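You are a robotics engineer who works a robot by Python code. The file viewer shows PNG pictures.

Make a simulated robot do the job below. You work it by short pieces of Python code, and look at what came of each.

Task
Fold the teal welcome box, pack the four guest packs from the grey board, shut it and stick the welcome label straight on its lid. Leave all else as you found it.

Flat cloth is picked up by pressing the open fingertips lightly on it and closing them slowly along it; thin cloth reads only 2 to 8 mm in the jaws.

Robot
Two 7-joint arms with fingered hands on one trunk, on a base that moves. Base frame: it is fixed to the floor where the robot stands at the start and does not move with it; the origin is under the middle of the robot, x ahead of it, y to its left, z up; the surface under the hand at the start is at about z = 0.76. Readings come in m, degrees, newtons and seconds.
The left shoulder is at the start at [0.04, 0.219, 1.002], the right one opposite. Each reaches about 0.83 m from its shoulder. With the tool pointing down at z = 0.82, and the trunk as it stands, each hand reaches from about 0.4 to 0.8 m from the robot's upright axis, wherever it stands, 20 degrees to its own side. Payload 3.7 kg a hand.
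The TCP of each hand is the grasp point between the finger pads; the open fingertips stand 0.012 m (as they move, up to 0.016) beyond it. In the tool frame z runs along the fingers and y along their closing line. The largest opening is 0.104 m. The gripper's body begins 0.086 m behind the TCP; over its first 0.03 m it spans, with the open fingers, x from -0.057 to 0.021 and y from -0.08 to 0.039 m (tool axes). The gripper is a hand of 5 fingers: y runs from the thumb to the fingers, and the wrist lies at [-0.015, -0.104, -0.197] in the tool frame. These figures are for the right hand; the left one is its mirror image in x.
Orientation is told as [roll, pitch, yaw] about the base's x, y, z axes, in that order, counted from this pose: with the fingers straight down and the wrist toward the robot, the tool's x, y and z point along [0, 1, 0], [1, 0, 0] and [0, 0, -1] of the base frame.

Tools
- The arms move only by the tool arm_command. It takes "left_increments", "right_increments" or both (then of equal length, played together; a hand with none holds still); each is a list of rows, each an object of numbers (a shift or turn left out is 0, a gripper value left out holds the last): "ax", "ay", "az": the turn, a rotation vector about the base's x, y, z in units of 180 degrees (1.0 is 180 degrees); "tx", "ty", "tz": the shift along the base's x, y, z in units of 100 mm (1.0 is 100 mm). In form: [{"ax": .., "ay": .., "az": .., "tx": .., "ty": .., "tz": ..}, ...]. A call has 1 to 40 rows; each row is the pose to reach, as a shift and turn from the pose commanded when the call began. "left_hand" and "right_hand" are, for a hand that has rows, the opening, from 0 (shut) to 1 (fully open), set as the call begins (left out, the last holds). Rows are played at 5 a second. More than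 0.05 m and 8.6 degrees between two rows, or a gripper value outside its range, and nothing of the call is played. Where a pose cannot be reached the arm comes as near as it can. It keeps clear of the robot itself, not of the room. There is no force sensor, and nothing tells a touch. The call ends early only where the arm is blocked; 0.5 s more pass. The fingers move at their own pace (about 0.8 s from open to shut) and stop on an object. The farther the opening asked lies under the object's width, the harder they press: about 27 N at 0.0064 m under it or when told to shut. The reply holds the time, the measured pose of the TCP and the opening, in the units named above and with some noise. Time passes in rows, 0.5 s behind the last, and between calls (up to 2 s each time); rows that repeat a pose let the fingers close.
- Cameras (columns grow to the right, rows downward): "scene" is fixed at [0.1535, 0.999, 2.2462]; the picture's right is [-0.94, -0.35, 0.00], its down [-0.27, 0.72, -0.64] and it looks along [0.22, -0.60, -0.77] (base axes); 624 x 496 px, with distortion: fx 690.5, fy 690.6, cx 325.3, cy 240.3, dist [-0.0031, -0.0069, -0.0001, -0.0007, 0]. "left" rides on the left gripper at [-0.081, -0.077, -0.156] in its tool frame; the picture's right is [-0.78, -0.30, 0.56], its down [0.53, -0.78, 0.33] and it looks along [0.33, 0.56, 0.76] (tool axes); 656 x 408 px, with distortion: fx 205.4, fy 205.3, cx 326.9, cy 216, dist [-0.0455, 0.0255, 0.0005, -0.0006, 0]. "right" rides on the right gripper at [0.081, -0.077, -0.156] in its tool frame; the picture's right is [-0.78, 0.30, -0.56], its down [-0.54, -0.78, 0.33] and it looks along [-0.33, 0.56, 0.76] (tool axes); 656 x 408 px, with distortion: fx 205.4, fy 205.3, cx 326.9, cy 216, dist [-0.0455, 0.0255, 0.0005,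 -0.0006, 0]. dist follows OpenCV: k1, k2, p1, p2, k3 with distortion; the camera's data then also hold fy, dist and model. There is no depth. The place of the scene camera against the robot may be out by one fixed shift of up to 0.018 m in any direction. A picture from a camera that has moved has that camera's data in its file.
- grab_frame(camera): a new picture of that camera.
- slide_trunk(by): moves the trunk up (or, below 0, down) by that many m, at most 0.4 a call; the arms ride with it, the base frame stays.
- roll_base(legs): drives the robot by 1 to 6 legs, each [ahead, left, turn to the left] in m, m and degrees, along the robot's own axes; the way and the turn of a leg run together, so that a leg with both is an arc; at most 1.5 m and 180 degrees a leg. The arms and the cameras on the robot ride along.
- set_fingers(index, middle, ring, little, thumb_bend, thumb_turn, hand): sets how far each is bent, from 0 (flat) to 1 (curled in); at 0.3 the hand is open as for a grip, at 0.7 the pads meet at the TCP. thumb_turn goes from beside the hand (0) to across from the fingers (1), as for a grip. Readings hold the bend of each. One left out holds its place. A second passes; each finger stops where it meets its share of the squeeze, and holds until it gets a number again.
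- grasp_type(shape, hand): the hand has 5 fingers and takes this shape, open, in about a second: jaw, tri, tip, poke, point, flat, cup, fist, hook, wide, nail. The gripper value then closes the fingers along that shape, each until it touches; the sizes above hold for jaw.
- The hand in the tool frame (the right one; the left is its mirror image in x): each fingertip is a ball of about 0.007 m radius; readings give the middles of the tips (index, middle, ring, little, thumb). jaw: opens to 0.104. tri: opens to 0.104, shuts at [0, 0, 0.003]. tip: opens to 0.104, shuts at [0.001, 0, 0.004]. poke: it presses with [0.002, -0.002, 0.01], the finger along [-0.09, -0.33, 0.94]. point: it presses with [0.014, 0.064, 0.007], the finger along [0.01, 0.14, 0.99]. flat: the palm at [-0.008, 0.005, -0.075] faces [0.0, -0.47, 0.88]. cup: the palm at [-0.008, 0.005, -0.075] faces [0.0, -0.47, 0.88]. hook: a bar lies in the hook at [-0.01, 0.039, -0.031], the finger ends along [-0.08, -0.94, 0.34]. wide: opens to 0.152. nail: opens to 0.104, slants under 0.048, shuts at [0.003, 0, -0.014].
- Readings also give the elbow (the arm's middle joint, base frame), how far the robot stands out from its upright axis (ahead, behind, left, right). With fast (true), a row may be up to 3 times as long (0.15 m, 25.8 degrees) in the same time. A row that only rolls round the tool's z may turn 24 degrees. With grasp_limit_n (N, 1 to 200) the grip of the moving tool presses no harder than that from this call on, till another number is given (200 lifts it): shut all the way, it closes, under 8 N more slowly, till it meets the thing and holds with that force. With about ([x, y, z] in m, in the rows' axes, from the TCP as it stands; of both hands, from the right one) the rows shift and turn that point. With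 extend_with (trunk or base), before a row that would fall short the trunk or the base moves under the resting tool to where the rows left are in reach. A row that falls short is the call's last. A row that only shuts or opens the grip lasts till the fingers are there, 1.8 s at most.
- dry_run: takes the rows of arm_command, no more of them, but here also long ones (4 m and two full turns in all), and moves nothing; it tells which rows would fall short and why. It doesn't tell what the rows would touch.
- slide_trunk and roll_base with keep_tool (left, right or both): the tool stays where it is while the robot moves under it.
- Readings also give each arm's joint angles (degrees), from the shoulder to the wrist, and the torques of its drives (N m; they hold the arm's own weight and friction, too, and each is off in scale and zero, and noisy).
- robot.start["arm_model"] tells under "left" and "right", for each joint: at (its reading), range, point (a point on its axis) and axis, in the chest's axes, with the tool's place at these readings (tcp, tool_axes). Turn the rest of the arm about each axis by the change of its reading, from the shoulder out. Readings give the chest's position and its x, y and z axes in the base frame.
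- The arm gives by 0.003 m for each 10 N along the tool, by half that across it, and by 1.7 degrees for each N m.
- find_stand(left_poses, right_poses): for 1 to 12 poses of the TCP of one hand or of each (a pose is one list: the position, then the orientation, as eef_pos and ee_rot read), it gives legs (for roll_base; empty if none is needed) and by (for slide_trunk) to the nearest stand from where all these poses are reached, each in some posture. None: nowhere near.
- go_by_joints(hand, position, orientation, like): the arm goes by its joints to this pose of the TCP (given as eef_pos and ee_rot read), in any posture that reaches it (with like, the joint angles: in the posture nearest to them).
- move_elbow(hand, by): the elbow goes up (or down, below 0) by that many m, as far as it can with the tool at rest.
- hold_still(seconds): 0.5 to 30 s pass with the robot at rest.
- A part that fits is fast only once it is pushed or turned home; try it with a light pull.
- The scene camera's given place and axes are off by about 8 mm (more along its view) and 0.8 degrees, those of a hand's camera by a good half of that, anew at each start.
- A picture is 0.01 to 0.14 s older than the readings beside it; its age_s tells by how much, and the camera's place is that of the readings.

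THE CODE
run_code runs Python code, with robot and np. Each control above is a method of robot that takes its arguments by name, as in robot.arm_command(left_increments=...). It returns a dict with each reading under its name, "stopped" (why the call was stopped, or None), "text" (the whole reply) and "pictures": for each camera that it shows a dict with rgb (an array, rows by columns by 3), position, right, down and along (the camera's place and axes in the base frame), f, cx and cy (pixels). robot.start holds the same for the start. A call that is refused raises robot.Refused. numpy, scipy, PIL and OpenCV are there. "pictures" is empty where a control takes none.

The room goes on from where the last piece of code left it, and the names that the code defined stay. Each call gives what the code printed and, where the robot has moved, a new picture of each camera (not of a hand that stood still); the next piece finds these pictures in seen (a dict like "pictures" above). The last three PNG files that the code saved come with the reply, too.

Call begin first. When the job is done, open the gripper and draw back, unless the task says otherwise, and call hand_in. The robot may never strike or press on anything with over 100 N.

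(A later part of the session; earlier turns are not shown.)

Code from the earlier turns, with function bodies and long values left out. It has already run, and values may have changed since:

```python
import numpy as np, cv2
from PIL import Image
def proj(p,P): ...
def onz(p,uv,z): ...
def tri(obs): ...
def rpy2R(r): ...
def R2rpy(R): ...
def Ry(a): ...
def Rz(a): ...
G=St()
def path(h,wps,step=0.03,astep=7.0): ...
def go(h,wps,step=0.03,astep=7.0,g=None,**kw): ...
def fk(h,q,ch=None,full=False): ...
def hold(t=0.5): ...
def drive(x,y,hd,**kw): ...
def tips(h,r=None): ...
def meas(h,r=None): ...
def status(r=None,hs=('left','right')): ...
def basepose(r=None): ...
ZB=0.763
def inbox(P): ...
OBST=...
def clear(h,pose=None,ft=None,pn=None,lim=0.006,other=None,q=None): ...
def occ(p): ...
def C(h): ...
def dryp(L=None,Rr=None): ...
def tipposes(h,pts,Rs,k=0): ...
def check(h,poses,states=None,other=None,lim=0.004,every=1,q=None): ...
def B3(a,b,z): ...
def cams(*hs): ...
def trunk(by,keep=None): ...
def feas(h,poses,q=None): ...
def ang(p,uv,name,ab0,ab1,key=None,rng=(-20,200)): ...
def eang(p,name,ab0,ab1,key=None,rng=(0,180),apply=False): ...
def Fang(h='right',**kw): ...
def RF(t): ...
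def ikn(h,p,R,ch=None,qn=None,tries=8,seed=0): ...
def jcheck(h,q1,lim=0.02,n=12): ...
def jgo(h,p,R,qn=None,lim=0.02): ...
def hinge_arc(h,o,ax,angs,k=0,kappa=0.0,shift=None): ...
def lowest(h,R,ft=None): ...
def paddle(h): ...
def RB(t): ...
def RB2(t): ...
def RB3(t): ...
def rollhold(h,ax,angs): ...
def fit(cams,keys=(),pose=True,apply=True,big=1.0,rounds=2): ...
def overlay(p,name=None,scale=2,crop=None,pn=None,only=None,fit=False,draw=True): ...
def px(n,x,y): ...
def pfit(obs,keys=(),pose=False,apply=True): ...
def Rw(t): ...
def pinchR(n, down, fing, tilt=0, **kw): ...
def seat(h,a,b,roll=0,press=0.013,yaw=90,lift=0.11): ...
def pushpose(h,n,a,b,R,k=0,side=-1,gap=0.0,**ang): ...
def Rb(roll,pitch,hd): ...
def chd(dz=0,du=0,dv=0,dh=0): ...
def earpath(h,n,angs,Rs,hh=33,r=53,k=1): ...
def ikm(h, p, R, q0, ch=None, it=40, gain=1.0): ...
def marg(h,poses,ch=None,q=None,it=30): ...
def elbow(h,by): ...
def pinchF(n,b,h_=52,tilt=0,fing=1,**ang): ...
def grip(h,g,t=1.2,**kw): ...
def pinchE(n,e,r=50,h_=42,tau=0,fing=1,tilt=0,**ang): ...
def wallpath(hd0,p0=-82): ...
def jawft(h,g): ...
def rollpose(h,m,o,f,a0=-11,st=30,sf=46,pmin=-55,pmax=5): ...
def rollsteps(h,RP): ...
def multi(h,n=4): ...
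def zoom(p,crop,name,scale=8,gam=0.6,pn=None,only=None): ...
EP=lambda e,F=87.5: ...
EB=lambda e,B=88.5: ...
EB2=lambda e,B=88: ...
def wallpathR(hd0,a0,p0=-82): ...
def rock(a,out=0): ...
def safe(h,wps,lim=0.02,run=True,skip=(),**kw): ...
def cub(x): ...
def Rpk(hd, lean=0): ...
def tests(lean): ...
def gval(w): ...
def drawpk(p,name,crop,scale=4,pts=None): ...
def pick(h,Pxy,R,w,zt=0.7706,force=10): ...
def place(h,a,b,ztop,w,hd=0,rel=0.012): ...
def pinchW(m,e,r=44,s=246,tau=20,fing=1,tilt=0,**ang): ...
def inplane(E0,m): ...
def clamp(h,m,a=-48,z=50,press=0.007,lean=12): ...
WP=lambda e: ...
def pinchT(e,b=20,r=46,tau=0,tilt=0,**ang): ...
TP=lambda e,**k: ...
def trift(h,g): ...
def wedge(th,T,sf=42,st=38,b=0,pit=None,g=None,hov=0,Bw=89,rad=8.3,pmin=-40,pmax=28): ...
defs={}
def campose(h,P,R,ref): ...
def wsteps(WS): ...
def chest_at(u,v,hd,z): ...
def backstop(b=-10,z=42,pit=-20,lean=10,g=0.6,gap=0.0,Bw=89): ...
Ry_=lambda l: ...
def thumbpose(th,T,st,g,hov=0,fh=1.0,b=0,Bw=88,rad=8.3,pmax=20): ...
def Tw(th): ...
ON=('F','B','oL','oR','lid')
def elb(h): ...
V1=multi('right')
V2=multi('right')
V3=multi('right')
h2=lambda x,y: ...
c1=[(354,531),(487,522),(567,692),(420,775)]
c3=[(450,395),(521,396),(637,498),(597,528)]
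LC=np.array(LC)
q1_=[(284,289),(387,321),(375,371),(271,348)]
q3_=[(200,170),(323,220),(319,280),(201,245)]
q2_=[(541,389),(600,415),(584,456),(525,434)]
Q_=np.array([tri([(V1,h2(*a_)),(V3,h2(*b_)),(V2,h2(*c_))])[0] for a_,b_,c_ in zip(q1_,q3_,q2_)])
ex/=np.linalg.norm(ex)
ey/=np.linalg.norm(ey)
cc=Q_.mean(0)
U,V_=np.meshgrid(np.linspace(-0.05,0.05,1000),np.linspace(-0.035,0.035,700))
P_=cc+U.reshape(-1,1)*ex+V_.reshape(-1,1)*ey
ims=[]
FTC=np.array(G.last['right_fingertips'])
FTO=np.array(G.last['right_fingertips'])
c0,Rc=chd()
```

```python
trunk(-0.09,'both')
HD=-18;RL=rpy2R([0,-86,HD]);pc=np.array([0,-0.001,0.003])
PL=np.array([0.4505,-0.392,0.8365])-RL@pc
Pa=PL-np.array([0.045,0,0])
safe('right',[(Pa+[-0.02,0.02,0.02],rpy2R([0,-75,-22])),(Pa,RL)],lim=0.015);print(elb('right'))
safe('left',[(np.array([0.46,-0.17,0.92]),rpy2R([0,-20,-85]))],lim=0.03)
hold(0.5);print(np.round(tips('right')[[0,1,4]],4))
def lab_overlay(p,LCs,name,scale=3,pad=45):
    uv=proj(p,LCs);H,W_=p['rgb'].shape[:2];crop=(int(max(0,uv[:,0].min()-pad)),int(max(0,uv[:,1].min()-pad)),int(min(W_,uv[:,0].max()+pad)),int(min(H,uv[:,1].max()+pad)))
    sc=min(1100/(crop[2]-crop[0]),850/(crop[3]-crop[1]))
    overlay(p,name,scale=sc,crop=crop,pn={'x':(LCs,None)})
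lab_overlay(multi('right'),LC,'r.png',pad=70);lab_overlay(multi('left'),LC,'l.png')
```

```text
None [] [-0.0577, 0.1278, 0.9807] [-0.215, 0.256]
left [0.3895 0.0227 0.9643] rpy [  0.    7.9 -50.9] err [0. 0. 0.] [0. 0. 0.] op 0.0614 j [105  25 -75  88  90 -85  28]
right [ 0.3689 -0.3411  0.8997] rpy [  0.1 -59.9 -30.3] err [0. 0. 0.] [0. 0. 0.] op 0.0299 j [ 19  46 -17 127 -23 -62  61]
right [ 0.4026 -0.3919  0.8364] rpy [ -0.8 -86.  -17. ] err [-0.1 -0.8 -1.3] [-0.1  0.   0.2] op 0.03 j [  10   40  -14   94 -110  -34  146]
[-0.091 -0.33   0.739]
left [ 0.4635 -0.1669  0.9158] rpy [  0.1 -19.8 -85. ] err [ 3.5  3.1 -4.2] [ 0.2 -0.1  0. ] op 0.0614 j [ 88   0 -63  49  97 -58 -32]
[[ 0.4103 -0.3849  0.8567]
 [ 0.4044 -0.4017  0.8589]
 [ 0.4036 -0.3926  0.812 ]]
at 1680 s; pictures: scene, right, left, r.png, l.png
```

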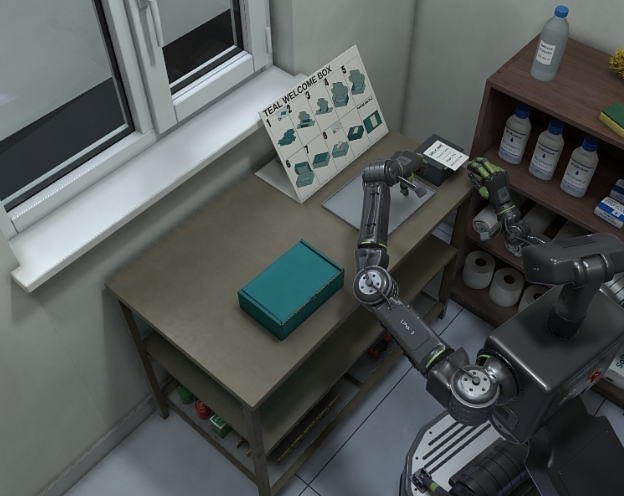

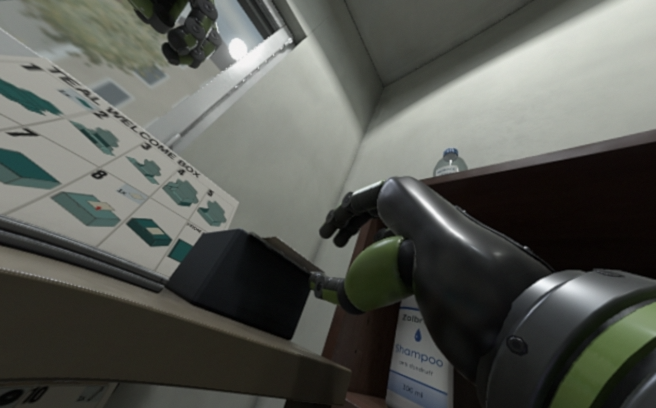

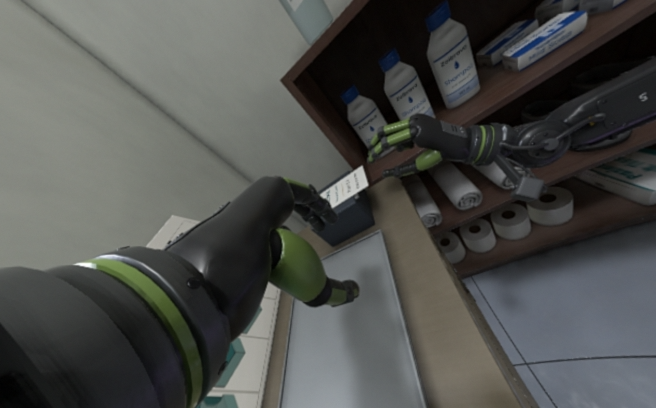

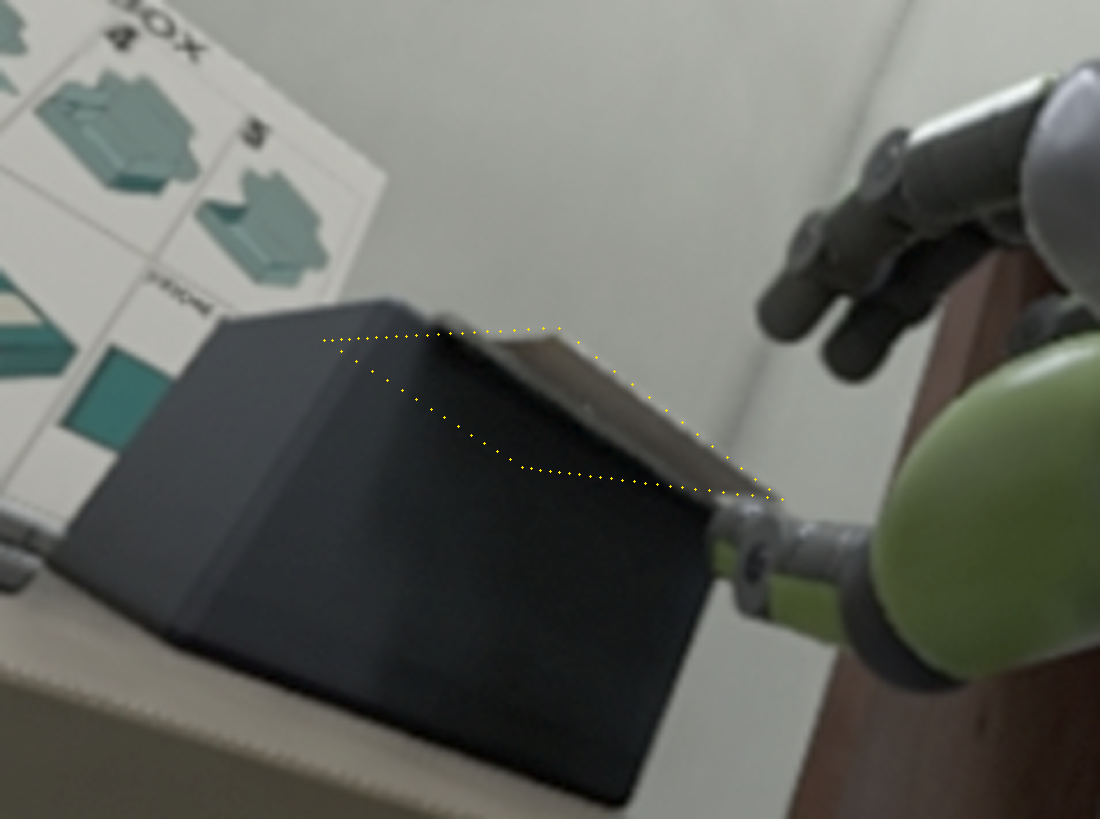

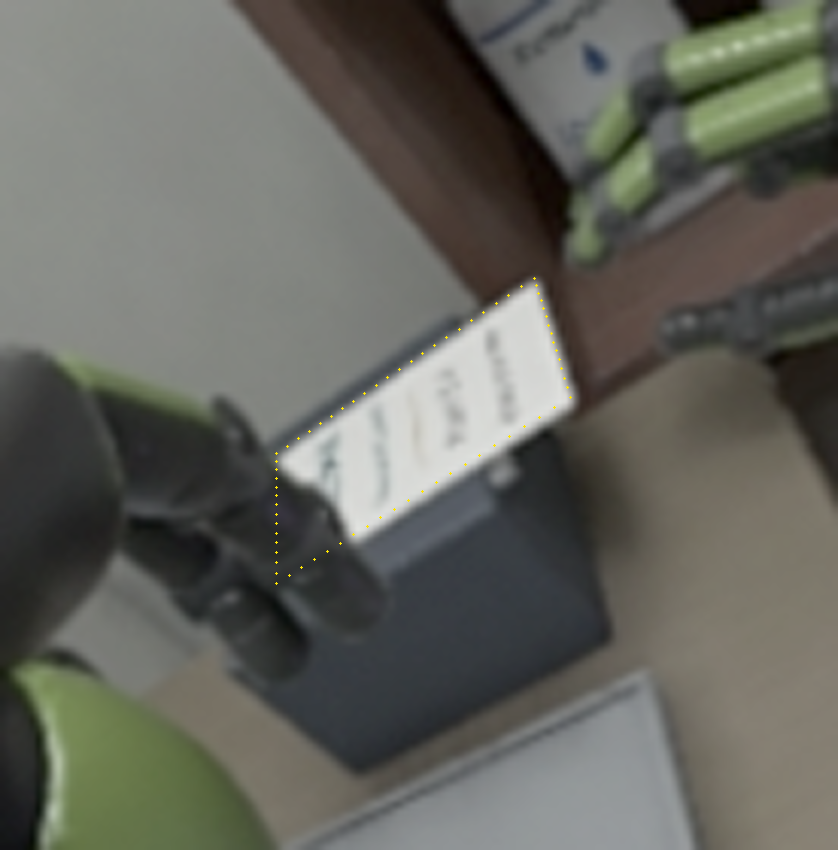

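```python
go('right',[(PL,RL)],step=0.01,g=0.2);hold(0.6)
e=meas('right')[0]-PL;print(np.round(e*1000,1))
if np.abs(e).max()>0.0012: go('right',[(PL-e,RL)]);hold(0.5)
print(np.round(tips('right')[[0,1,4]],4))
grip('right',0.1,t=0.6,grasp_limit_n=12);print(np.round(tips('right')[[0,1,4]],4))
print(grip('right',0.0,t=1.5,grasp_limit_n=12),np.round(tips('right')[[0,1,4]],4));status(hs=['right'])
M0=meas('right')
lab_overlay(multi('right'),LC,'r.png',pad=70);lab_overlay(multi('left'),LC,'l.png')
```

```text
right [ 0.4491 -0.392   0.838 ] rpy [ -0.5 -86.  -17.3] err [ 1.4 -0.9  0.3] [-0.   0.   0.2] op 0.0201 j [  20   37  -19   85 -113  -33  148]
[ 1.  -1.1  0.2]
[[ 0.4564 -0.385   0.8551]
 [ 0.451  -0.4018  0.8543]
 [ 0.4506 -0.3931  0.8193]]
[[ 0.4548 -0.3843  0.8488]
 [ 0.4499 -0.4014  0.8485]
 [ 0.4495 -0.3922  0.8232]]
0.0 [[ 0.4549 -0.3841  0.8424]
 [ 0.448  -0.4018  0.8418]
 [ 0.45   -0.3924  0.8302]]
right [ 0.4477 -0.3914  0.837 ] rpy [ -0.5 -86.1 -17.1] err [ 0.  -0.3 -0.7] [-0.1 -0.1  0.4] op 0.0 j [  20   37  -19   85 -113  -33  148]
at 1686 s; pictures: scene, right, r.png, l.png
```

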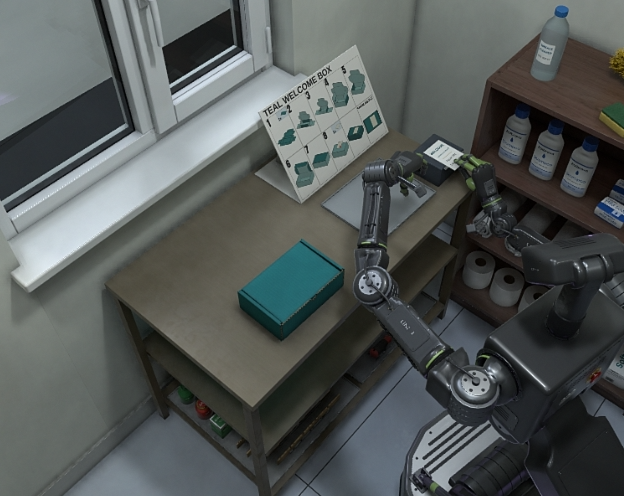

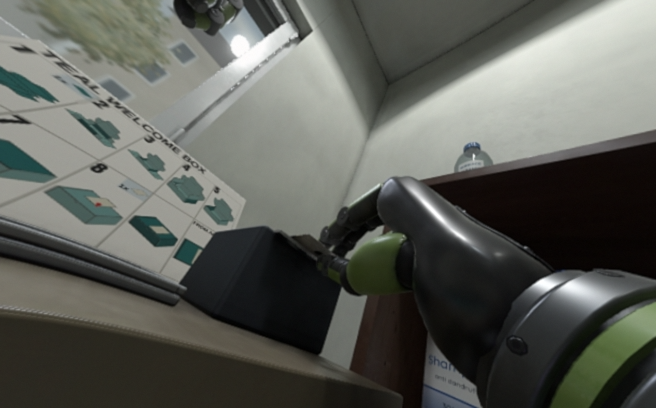

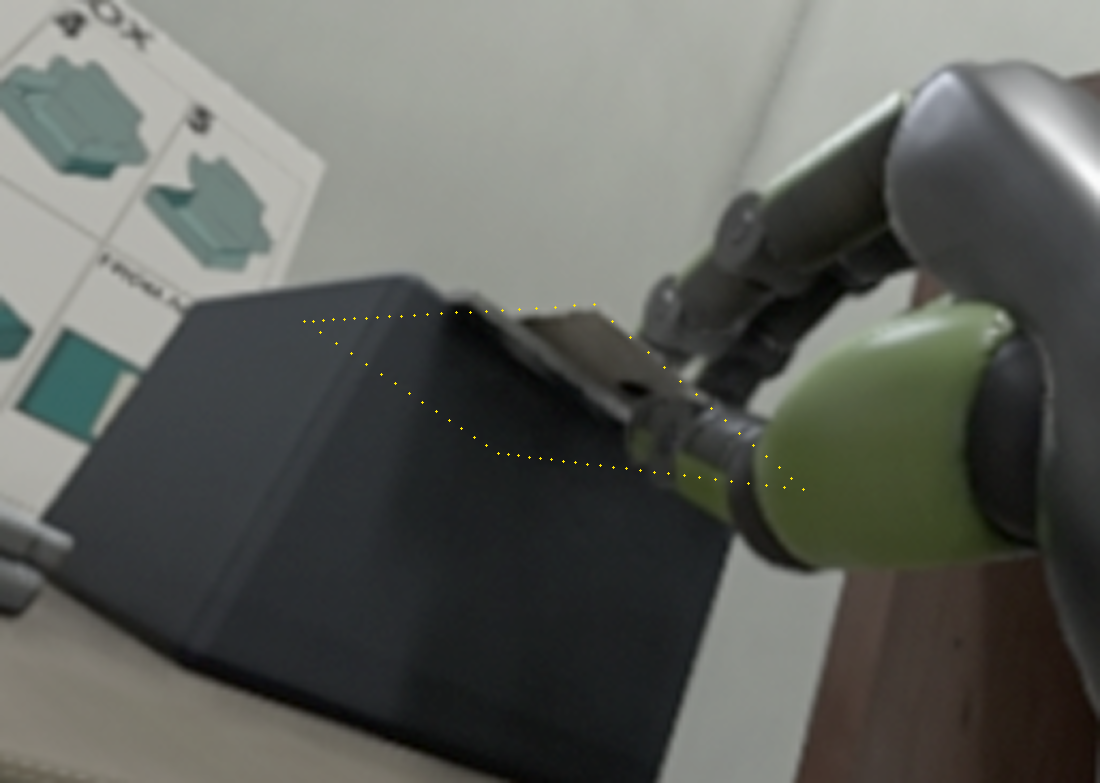

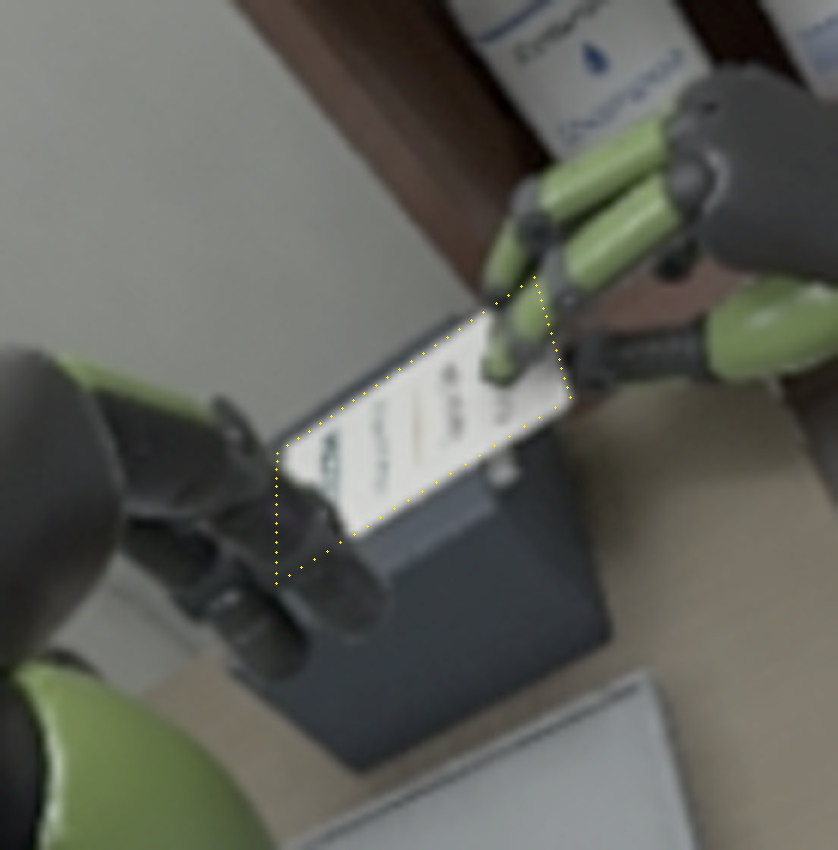

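```python
LT=(LC-M0[0])@M0[1]
def labw(): m=meas('right');return LT@m[1].T+m[0]
p_=G.cmd['right'];go('right',[(p_[0]+[-0.012,0,0.008],p_[1])],step=0.003);hold(0.5)
print(np.round(np.array(G.last['right_fingertips'])[[0,1,4]]*1000,1))
lab_overlay(multi('right'),labw(),'r.png',pad=70);lab_overlay(multi('left'),labw(),'l.png')
```

```text
right [ 0.4359 -0.3901  0.8452] rpy [ -0.7 -86.  -16.9] err [ 0.2  1.  -0.5] [-0.   0.   0.4] op 0.0 j [  17   38  -16   89 -111  -32  145]
[[ 9.1  5.7  4.3]
 [-9.9  5.   3.1]
 [-0.3 -6.6  2.9]]
at 1688 s; pictures: scene, right, r.png, l.png
```

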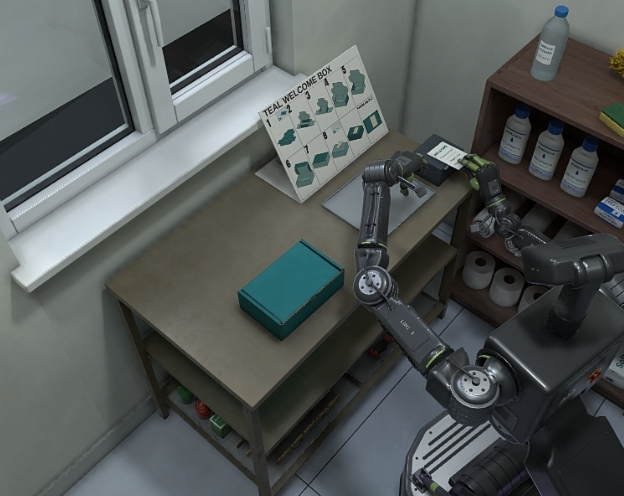

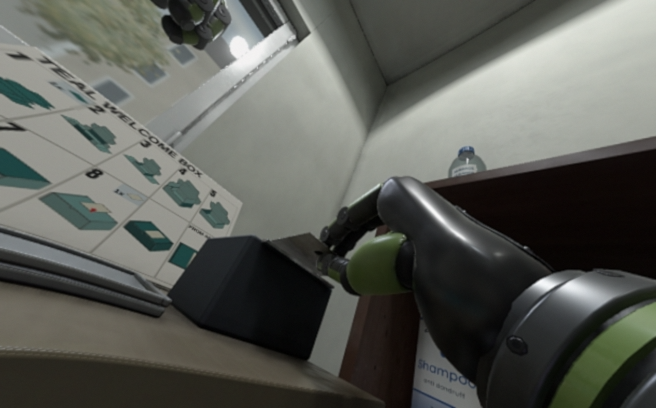

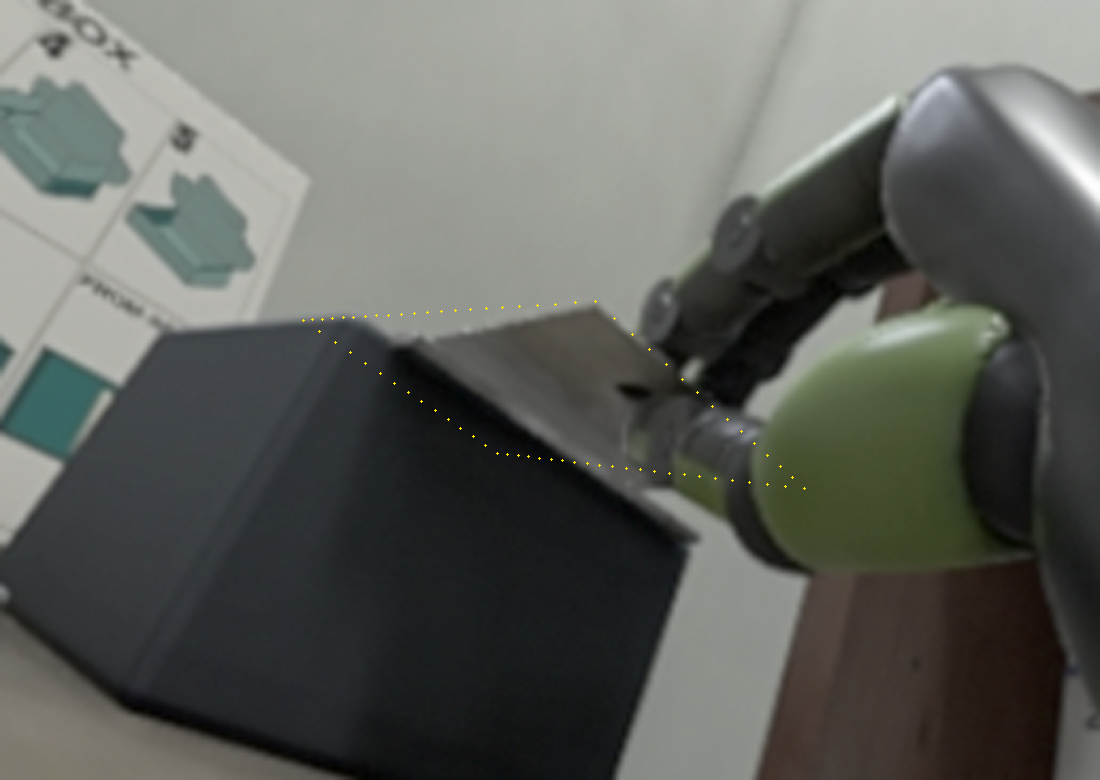

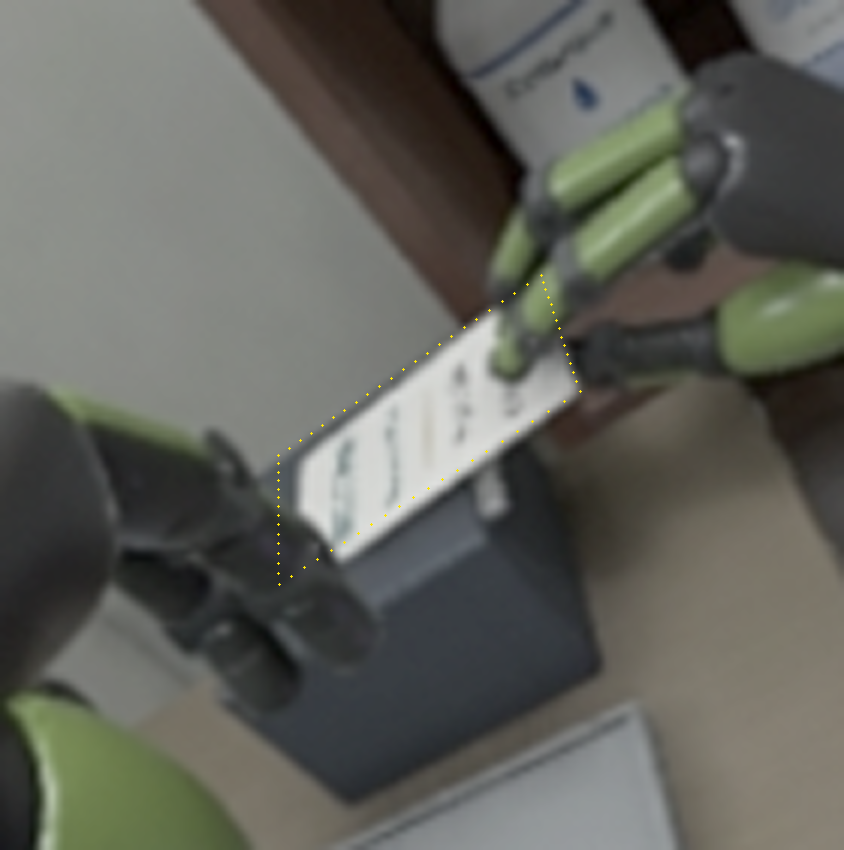

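```python
p_=G.cmd['right'];go('right',[(p_[0]+[-0.012,0,0.015],p_[1],0.005),(p_[0]+[-0.03,0.01,0.075],p_[1],0.01)]);hold(1.0)
print(np.round(np.array(G.last['right_fingertips'])[[0,1,4]]*1000,1))
VR=multi('right');VL=multi('left')
lab_overlay(VR,labw(),'r.png',pad=70);lab_overlay(VL,labw(),'l.png')
```

```text
right [ 0.4036 -0.3808  0.9215] rpy [ -0.5 -86.1 -17.2] err [-2.1  0.3  0.8] [-0.1 -0.1  0.3] op 0.0 j [ 13  30   2 105 -91 -12 118]
[[ 9.1  5.7  4.3]
 [-9.9  5.   3.1]
 [-0.3 -6.6  2.9]]
at 1691 s; pictures: scene, right, r.png, l.png
```

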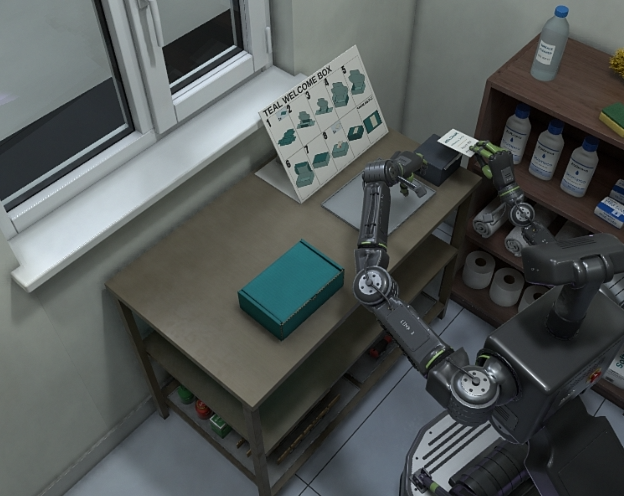

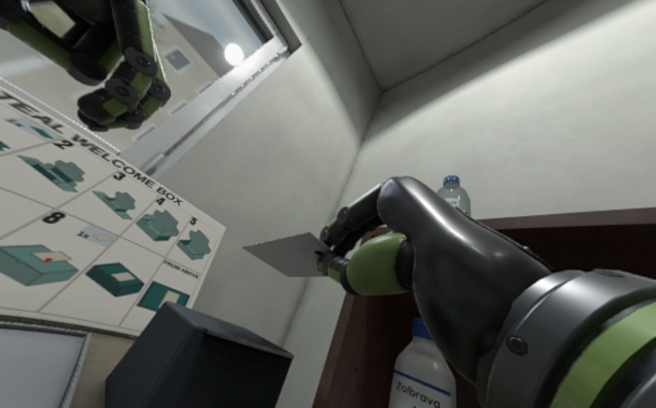

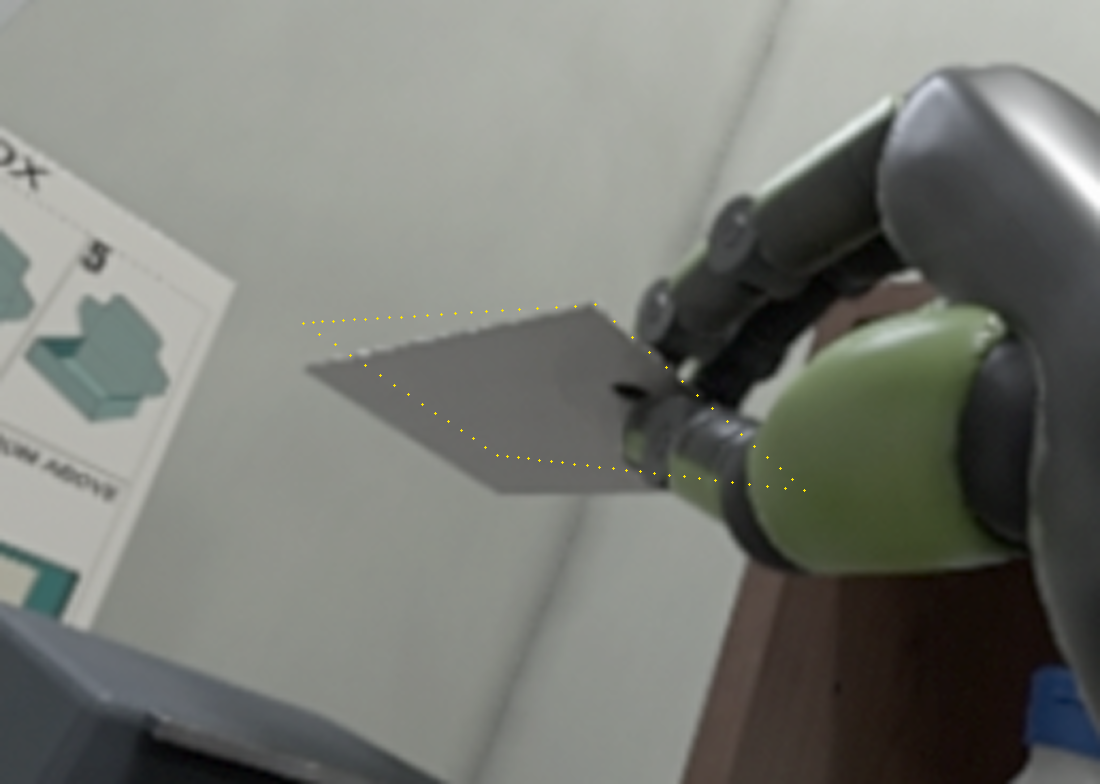

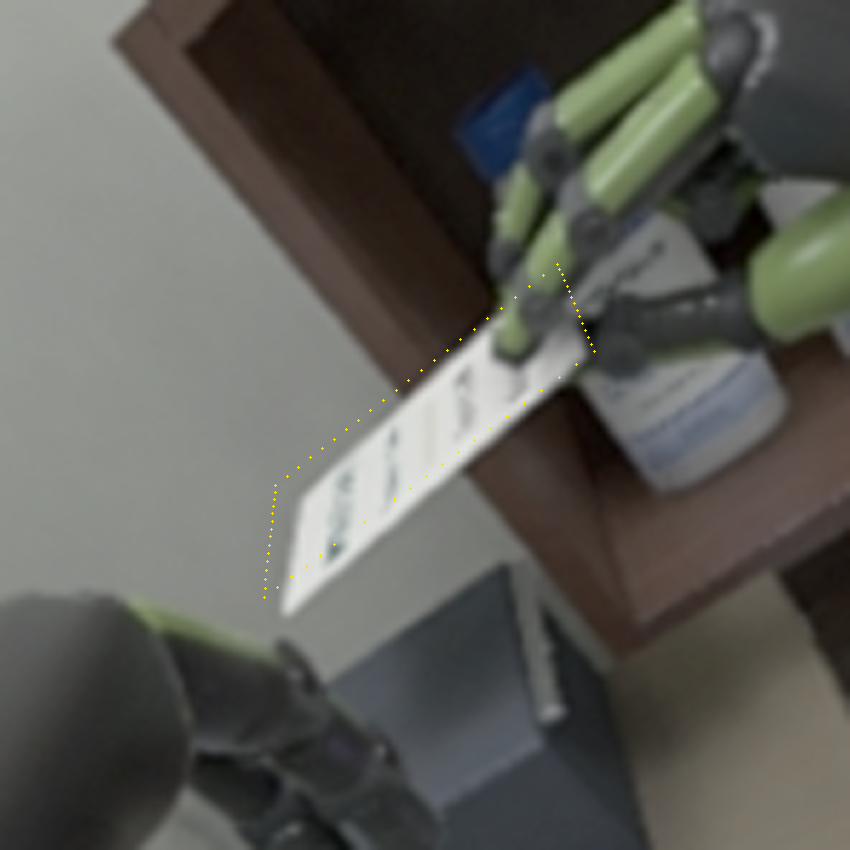

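```python
m=meas('right');LW=labw()
obs={0:((305,369),(284,616)),1:((500,493),(303,497)),3:((596,304),(591,350))}
LN=LW.copy()
for i,(a_,b_) in obs.items():
    X,r_=tri([px('r',*a_),px('l',*b_)]);print(i,np.round(X,4),np.round((X-LW[i])*1000,1),r_);LN[i]=X
LN[2]=LN[3]+LN[1]-LN[0]
LT1=(LN-m[0])@m[1];print(np.round(LT1*1000,1),[round(np.linalg.norm(LN[i]-LN[(i+1)%4])*1000,1) for i in range(4)])
def place_pose(extra_pitch,gap,a_far=57.0,b=-20):
    R=Rz(G.yaw)@Ry(extra_pitch)@M0[1];far=(LT1[0]+LT1[1])/2
    return B3(a_far,b,74.8+gap)-R@far,R
PP_=place_pose(12,0);print(inbox(PP_[0]),R2rpy(PP_[1]),inbox(LT1@PP_[1].T+PP_[0]))
FTL=np.array(G.last['right_fingertips'])
print(clear('right',PP_,ft=FTL,lim=0.025))
for u,v,hd,zc in ((-0.05,0.45,-30,1.0),(-0.03,0.40,-25,1.03),(-0.08,0.45,-35,1.0),(-0.08,0.35,-25,1.0),(-0.02,0.5,-40,1.05)):
    ch=chest_at(u,v,hd,zc);q,e=ikn('right',PP_[0],PP_[1],ch=ch,qn=[20,25,-10,100,-30,-40,60],tries=4)
    Pp=(B3(48,-20,85),Rb(0,0,-90));q2,e2=ikn('left',Pp[0],Pp[1],ch=ch,qn=[70,40,-70,80,100,-60,-30],tries=4)
    print((u,v,hd,zc),round(e,3),np.round(q),np.round(fk('right',q,ch,True)[2][3],2),round(e2,3),np.round(q2))
```

```text
0 [ 0.5089 -0.3506  0.9109] [  2.2  -7.4 -10.5] [array([-1. ,  0.4]), array([-0.1, -0.7])]
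1 [ 0.5048 -0.425   0.9101] [ -2.9  -4.8 -10.7] [array([-0.3,  0.1]), array([-0. , -0.2])]
3 [ 0.3937 -0.3441  0.9214] [ 0.5 -0.6  0.5] [array([ 0., -0.]), array([-0.,  0.])]
[[ 61.2  -4.2  91.5]
 [-10.9  -3.7 110.3]
 [-39.9  -0.8  -1.8]
 [ 32.2  -1.3 -20.6]] [np.float64(74.6), np.float64(115.9), np.float64(74.6), np.float64(115.9)]
[[-41.8 -13.6 106.8]] [-13.50061261 -74.23126939  -5.42251709] [[ 59.   17.2  74.8]
 [ 55.  -57.2  74.8]
 [-55.5 -51.1 109.1]
 [-51.6  23.3 109. ]]
{'F:thumb': 2, 'lid:thumb': 9, 'lid:thumbtip': 22, 'T:thumb': 9}
(-0.05, 0.45, -30, 1.0) 0.0 [ 20.  -9. -38.  95. -81. -26.  72.] [0.01 0.24 0.71] 0.0 [ 88.  19. -70.  42.  98. -73. -41.]
(-0.03, 0.4, -25, 1.03) 0.0 [ 12.  -9. -40.  98. -94. -31.  78.] [0.01 0.21 0.73] 0.0 [ 88.  24. -82.  55. 107. -65. -40.]
(-0.08, 0.45, -35, 1.0) 0.0 [ 24. -17. -38.  82. -93. -22.  83.] [0.   0.26 0.73] 0.0 [ 91.  24. -80.  37. 108. -71. -47.]
(-0.08, 0.35, -25, 1.0) 0.0 [ 23. -16. -45.  85. -91. -38.  77.] [0.02 0.17 0.73] 0.0 [ 91.  23. -78.  40. 110. -75. -52.]
(-0.02, 0.5, -40, 1.05) 0.0 [  19.   -8.  -40.   87. -102.  -19.   99.] [-0.01  0.28  0.76] 0.0 [ 81.  33. -72.  61.  93. -64. -28.]
at 1691 s; pictures: none, as the robot has not moved
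```

```python
trunk(0.04)
drive(-0.035,0.40,-25);status();print(basepose(),elb('right'),elb('left'))
LT=LT1.copy()
lab_overlay(multi('right'),labw(),'r.png',pad=70)
```

```text
None [] [-0.0591, 0.1266, 1.0185] [-0.255, 0.216]
left [ 0.4651 -0.1675  0.9551] rpy [  0.2 -19.7 -85. ] err [0. 0. 0.] [0. 0. 0.] op 0.0614 j [ 88   1 -63  49  98 -58 -31]
right [ 0.4035 -0.3797  0.9603] rpy [ -0.6 -86.1 -17.2] err [0. 0. 0.] [0. 0. 0.] op 0.0 j [ 13  30   1 105 -90 -13 117]
None [] [0.1067, 0.3805, -45.4]
left [0.4588 0.0085 0.9552] rpy [  0.4 -19.8 -97.9] err [0. 0. 0.] [0. 0. 0.] op 0.0614 j [ 89   1 -63  49  98 -58 -31]
right [ 0.3534 -0.186   0.9608] rpy [ -1.2 -86.1 -29.6] err [0. 0. 0.] [0. 0. 0.] op 0.0 j [ 13  30   1 105 -90 -13 117]
[ -0.02780984   0.39419761 -25.7       ] [-0.085  0.002  0.755] [0.381 0.432 1.02 ]
at 1696 s; pictures: scene, right, left, r.png
```

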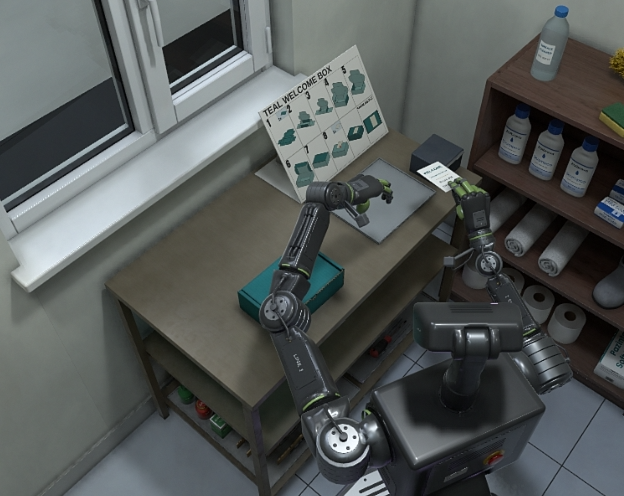

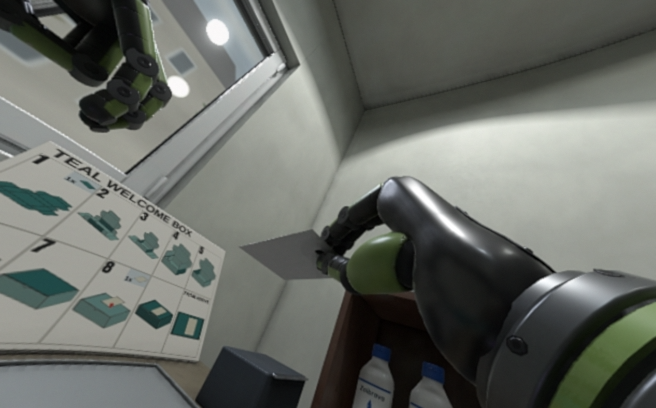

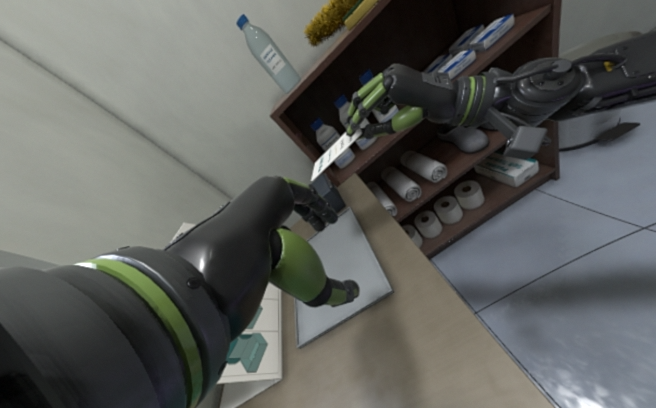

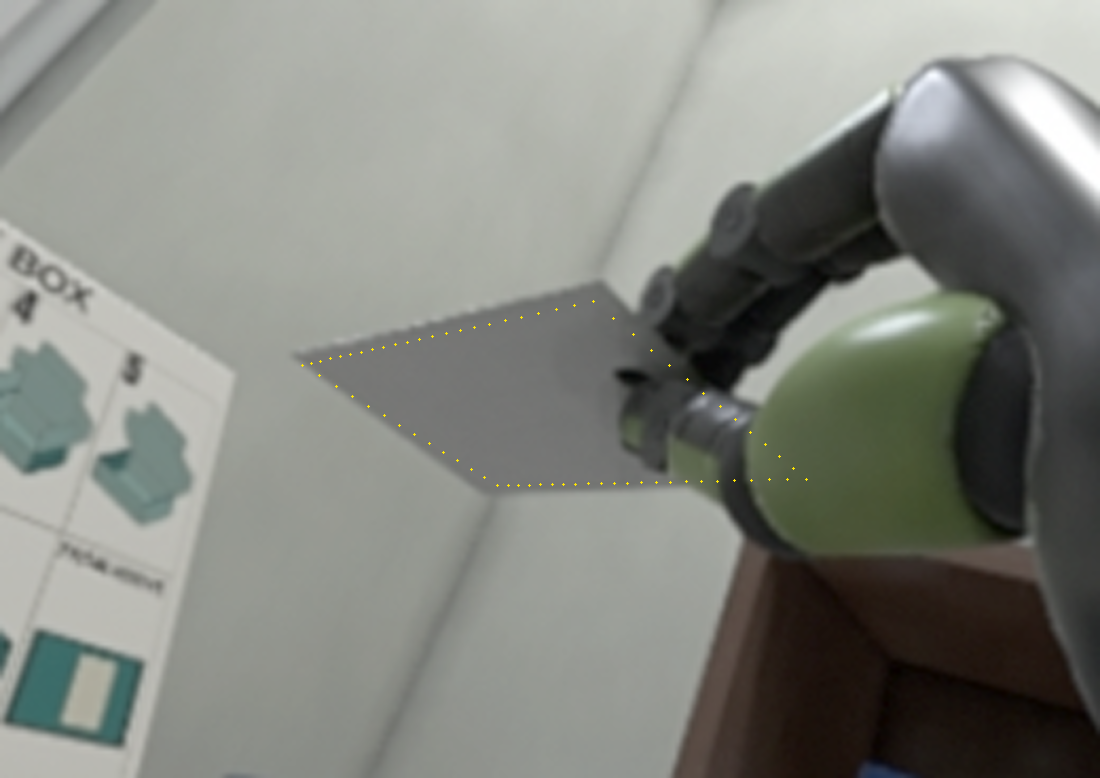

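```python
safe('left',[(B3(0,60,215),Rb(0,-10,-92)),(B3(75,60,175),Rb(0,-5,-90))],lim=0.02)
VB=multi('left');fit([VB],(),pose=True,apply=False)
def lab_frame(L):
    ex=(L[0]+L[1]-L[2]-L[3]);ex/=np.linalg.norm(ex);ey=(L[0]+L[3]-L[1]-L[2]);ey-=ex*(ex@ey);ey/=np.linalg.norm(ey);return np.stack([ex,ey,np.cross(ex,ey)],1)
def place_pose(slope,gap,a_far=57.0,b=-20):
    R=Rz(G.yaw)@Ry(slope)@lab_frame(LT).T;far=(LT[0]+LT[1])/2
    return B3(a_far,b,74.3+gap)-R@far,R
PH=place_pose(18,35);print(inbox(PH[0]),R2rpy(PH[1]))
safe('right',[(np.array([0.42,0.0,0.95]),rpy2R([0,-80,-20])),(PH[0]+[-0.01,-0.03,0.03],PH[1]),PH],lim=0.02,step=0.02) if False else None
wps=[(np.array([0.42,0.0,0.95]),rpy2R([0,-80,-20]),0.02),(PH[0]+[-0.01,-0.03,0.03],PH[1],0.02),(PH[0],PH[1],0.012)]
print(dryp(Rr=path('right',wps)))
safe('right',wps,lim=0.02);hold(0.8)
VR=multi('right');VL=multi('left')
lab_overlay(VR,labw(),'r.png',pad=70);lab_overlay(VL,labw(),'l.png',pad=70);overlay(VB,'b.png',fit=True,only=ON);
```

```text
left [0.608  0.3049 0.9393] rpy [ -0.2  -4.8 -91.1] err [-2.1 -0.8  1.3] [0.2 0.2 0.1] op 0.0614 j [ 88  33 -60  57 101 -82 -42]
fit [0.5369 0.2503] -1.6 {}
[[-41.6 -19.1 142.7]] [-13.21216345 -73.42006394  -2.56021038]
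DRY ['every row is in reach']
True
right [0.4905 0.2311 0.9066] rpy [-13.8 -73.3  -1.9] err [-1.3  2.   0.9] [-0.2  0.1  0.1] op 0.0 j [ 28   3 -54 106 -66 -47  66]
at 1707 s; pictures: scene, right, left, r.png, l.png, b.png
```

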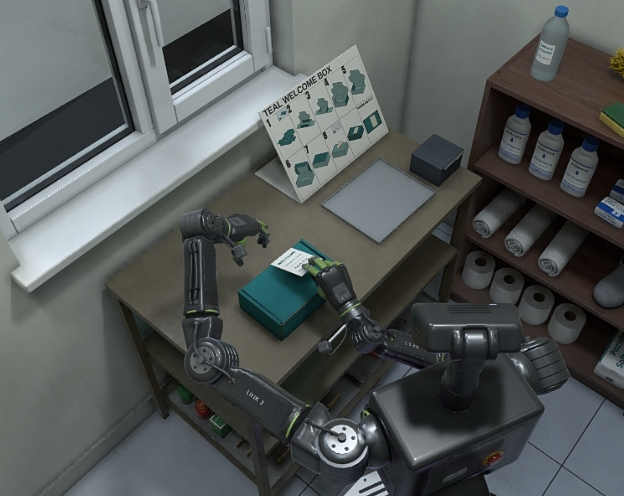

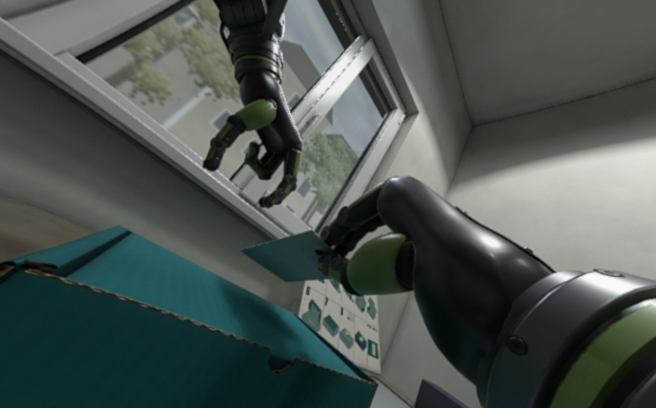

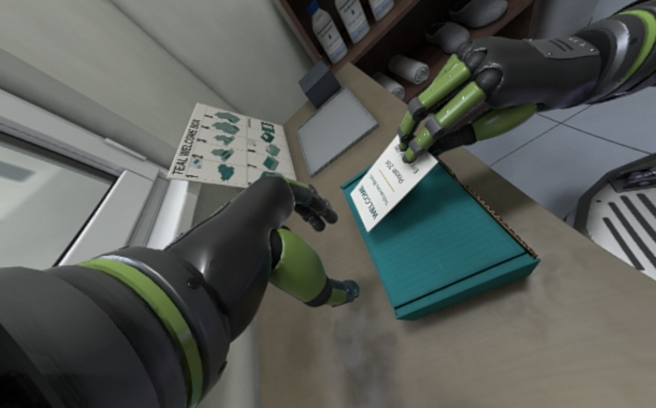

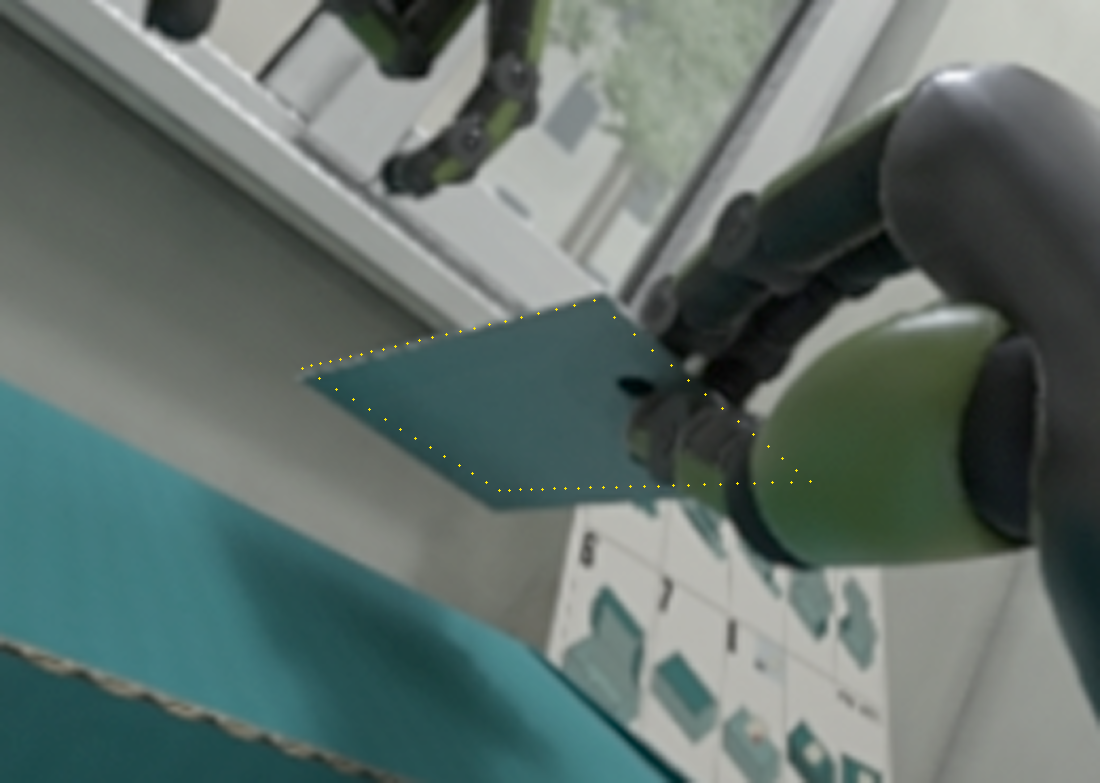

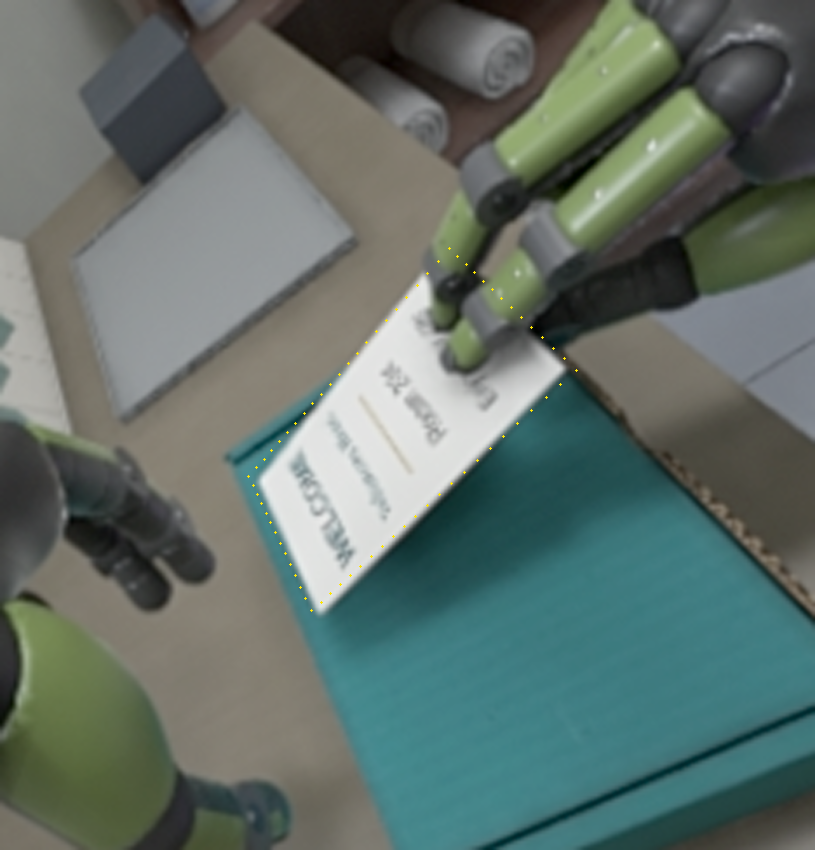

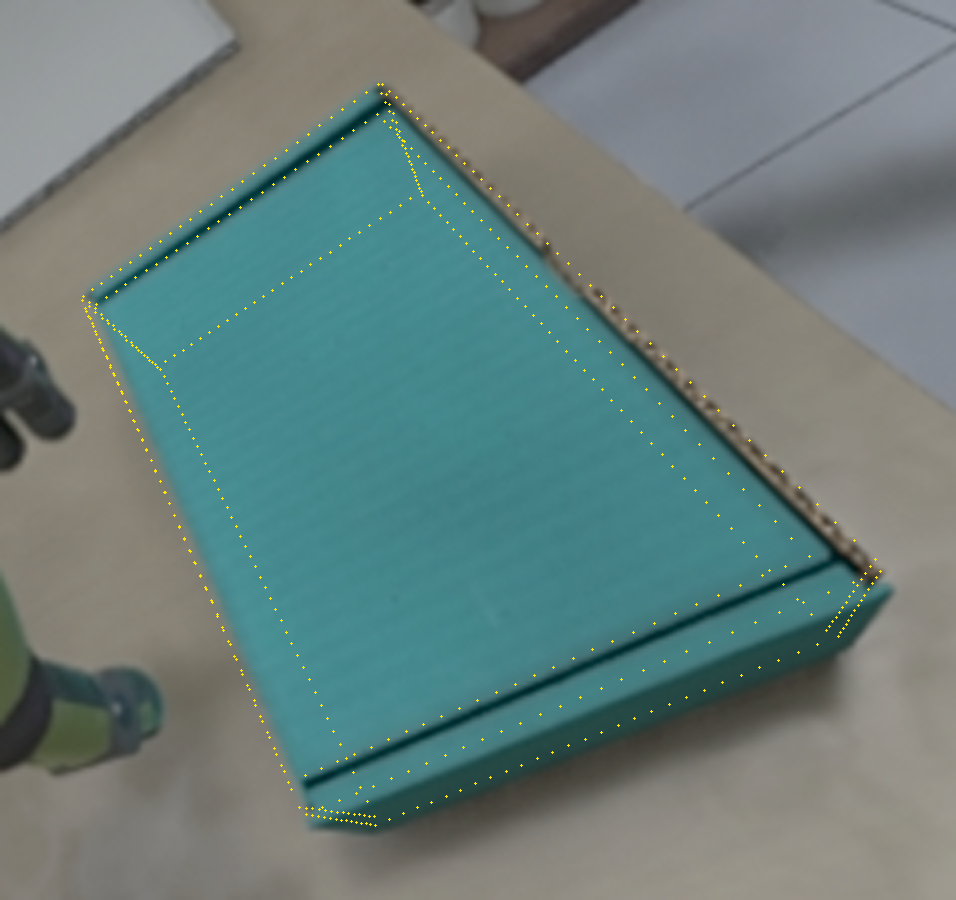

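```python
pts_={'gapL_rear':(305,785),'gapL_front':(838,553),'gapR_rear':(97,305),'gapR_front':(388,100),'cRL':(311,826),'cFL':(892,590),'cRR':(84,300),'cFR':(381,86),'back1':(150,452),'back2':(255,680),'front1':(470,168),'front2':(800,510)}
for z_ in (0.0735,0.0755):
    print(z_,{k:np.round(inbox(onz(*px('b',*v),ZB+z_))[0][:2],1).tolist() for k,v in pts_.items()})
obs={0:((300,379),(321,614)),1:((495,511),(258,483)),3:((604,292),(568,370))}
LN=labw()
for i,(a_,b_) in obs.items():
    X,r_=tri([px('r',*a_),px('l',*b_)]);print(i,inbox(X),r_);LN[i]=X
LN[2]=LN[3]+LN[1]-LN[0];print([round(np.linalg.norm(LN[i]-LN[(i+1)%4])*1000,1) for i in range(4)])
overlay(VR,'c.png',scale=2,only=ON);overlay(VL,'d.png',fit=True,only=ON);
```

```text
0.0735 {'gapL_rear': [71.3, 107.6], 'gapL_front': [-71.3, 108.1], 'gapR_rear': [70.0, -103.0], 'gapR_front': [-72.9, -101.9], 'cRL': [74.5, 117.9], 'cFL': [-73.5, 119.1], 'cRR': [74.6, -110.4], 'cFR': [-74.8, -110.7], 'back1': [74.6, -20.8], 'back2': [72.5, 74.2], 'front1': [-75.7, -50.5], 'front2': [-72.2, 96.2]}
0.0755 {'gapL_rear': [70.7, 108.0], 'gapL_front': [-70.8, 108.4], 'gapR_rear': [69.4, -101.0], 'gapR_front': [-72.4, -99.9], 'cRL': [73.9, 118.2], 'cFL': [-72.9, 119.4], 'cRR': [74.0, -108.4], 'cFR': [-74.2, -108.6], 'back1': [74.0, -19.4], 'back2': [71.9, 74.8], 'front1': [-75.2, -48.9], 'front2': [-71.7, 96.6]}
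0 [[ 53.1  19.7 106.7]] [array([-1.1, -0.1]), array([-0.2, -0.8])]
1 [[ 54.5 -56.  103.4]] [array([-1. ,  0.1]), array([-0.1, -0.8])]
3 [[-53.5  18.5 148. ]] [array([-1.3,  0.1]), array([ 0.1, -1. ])]
[np.float64(75.8), np.float64(114.3), np.float64(75.8), np.float64(114.3)]
at 1707 s; pictures: c.png, d.png
```

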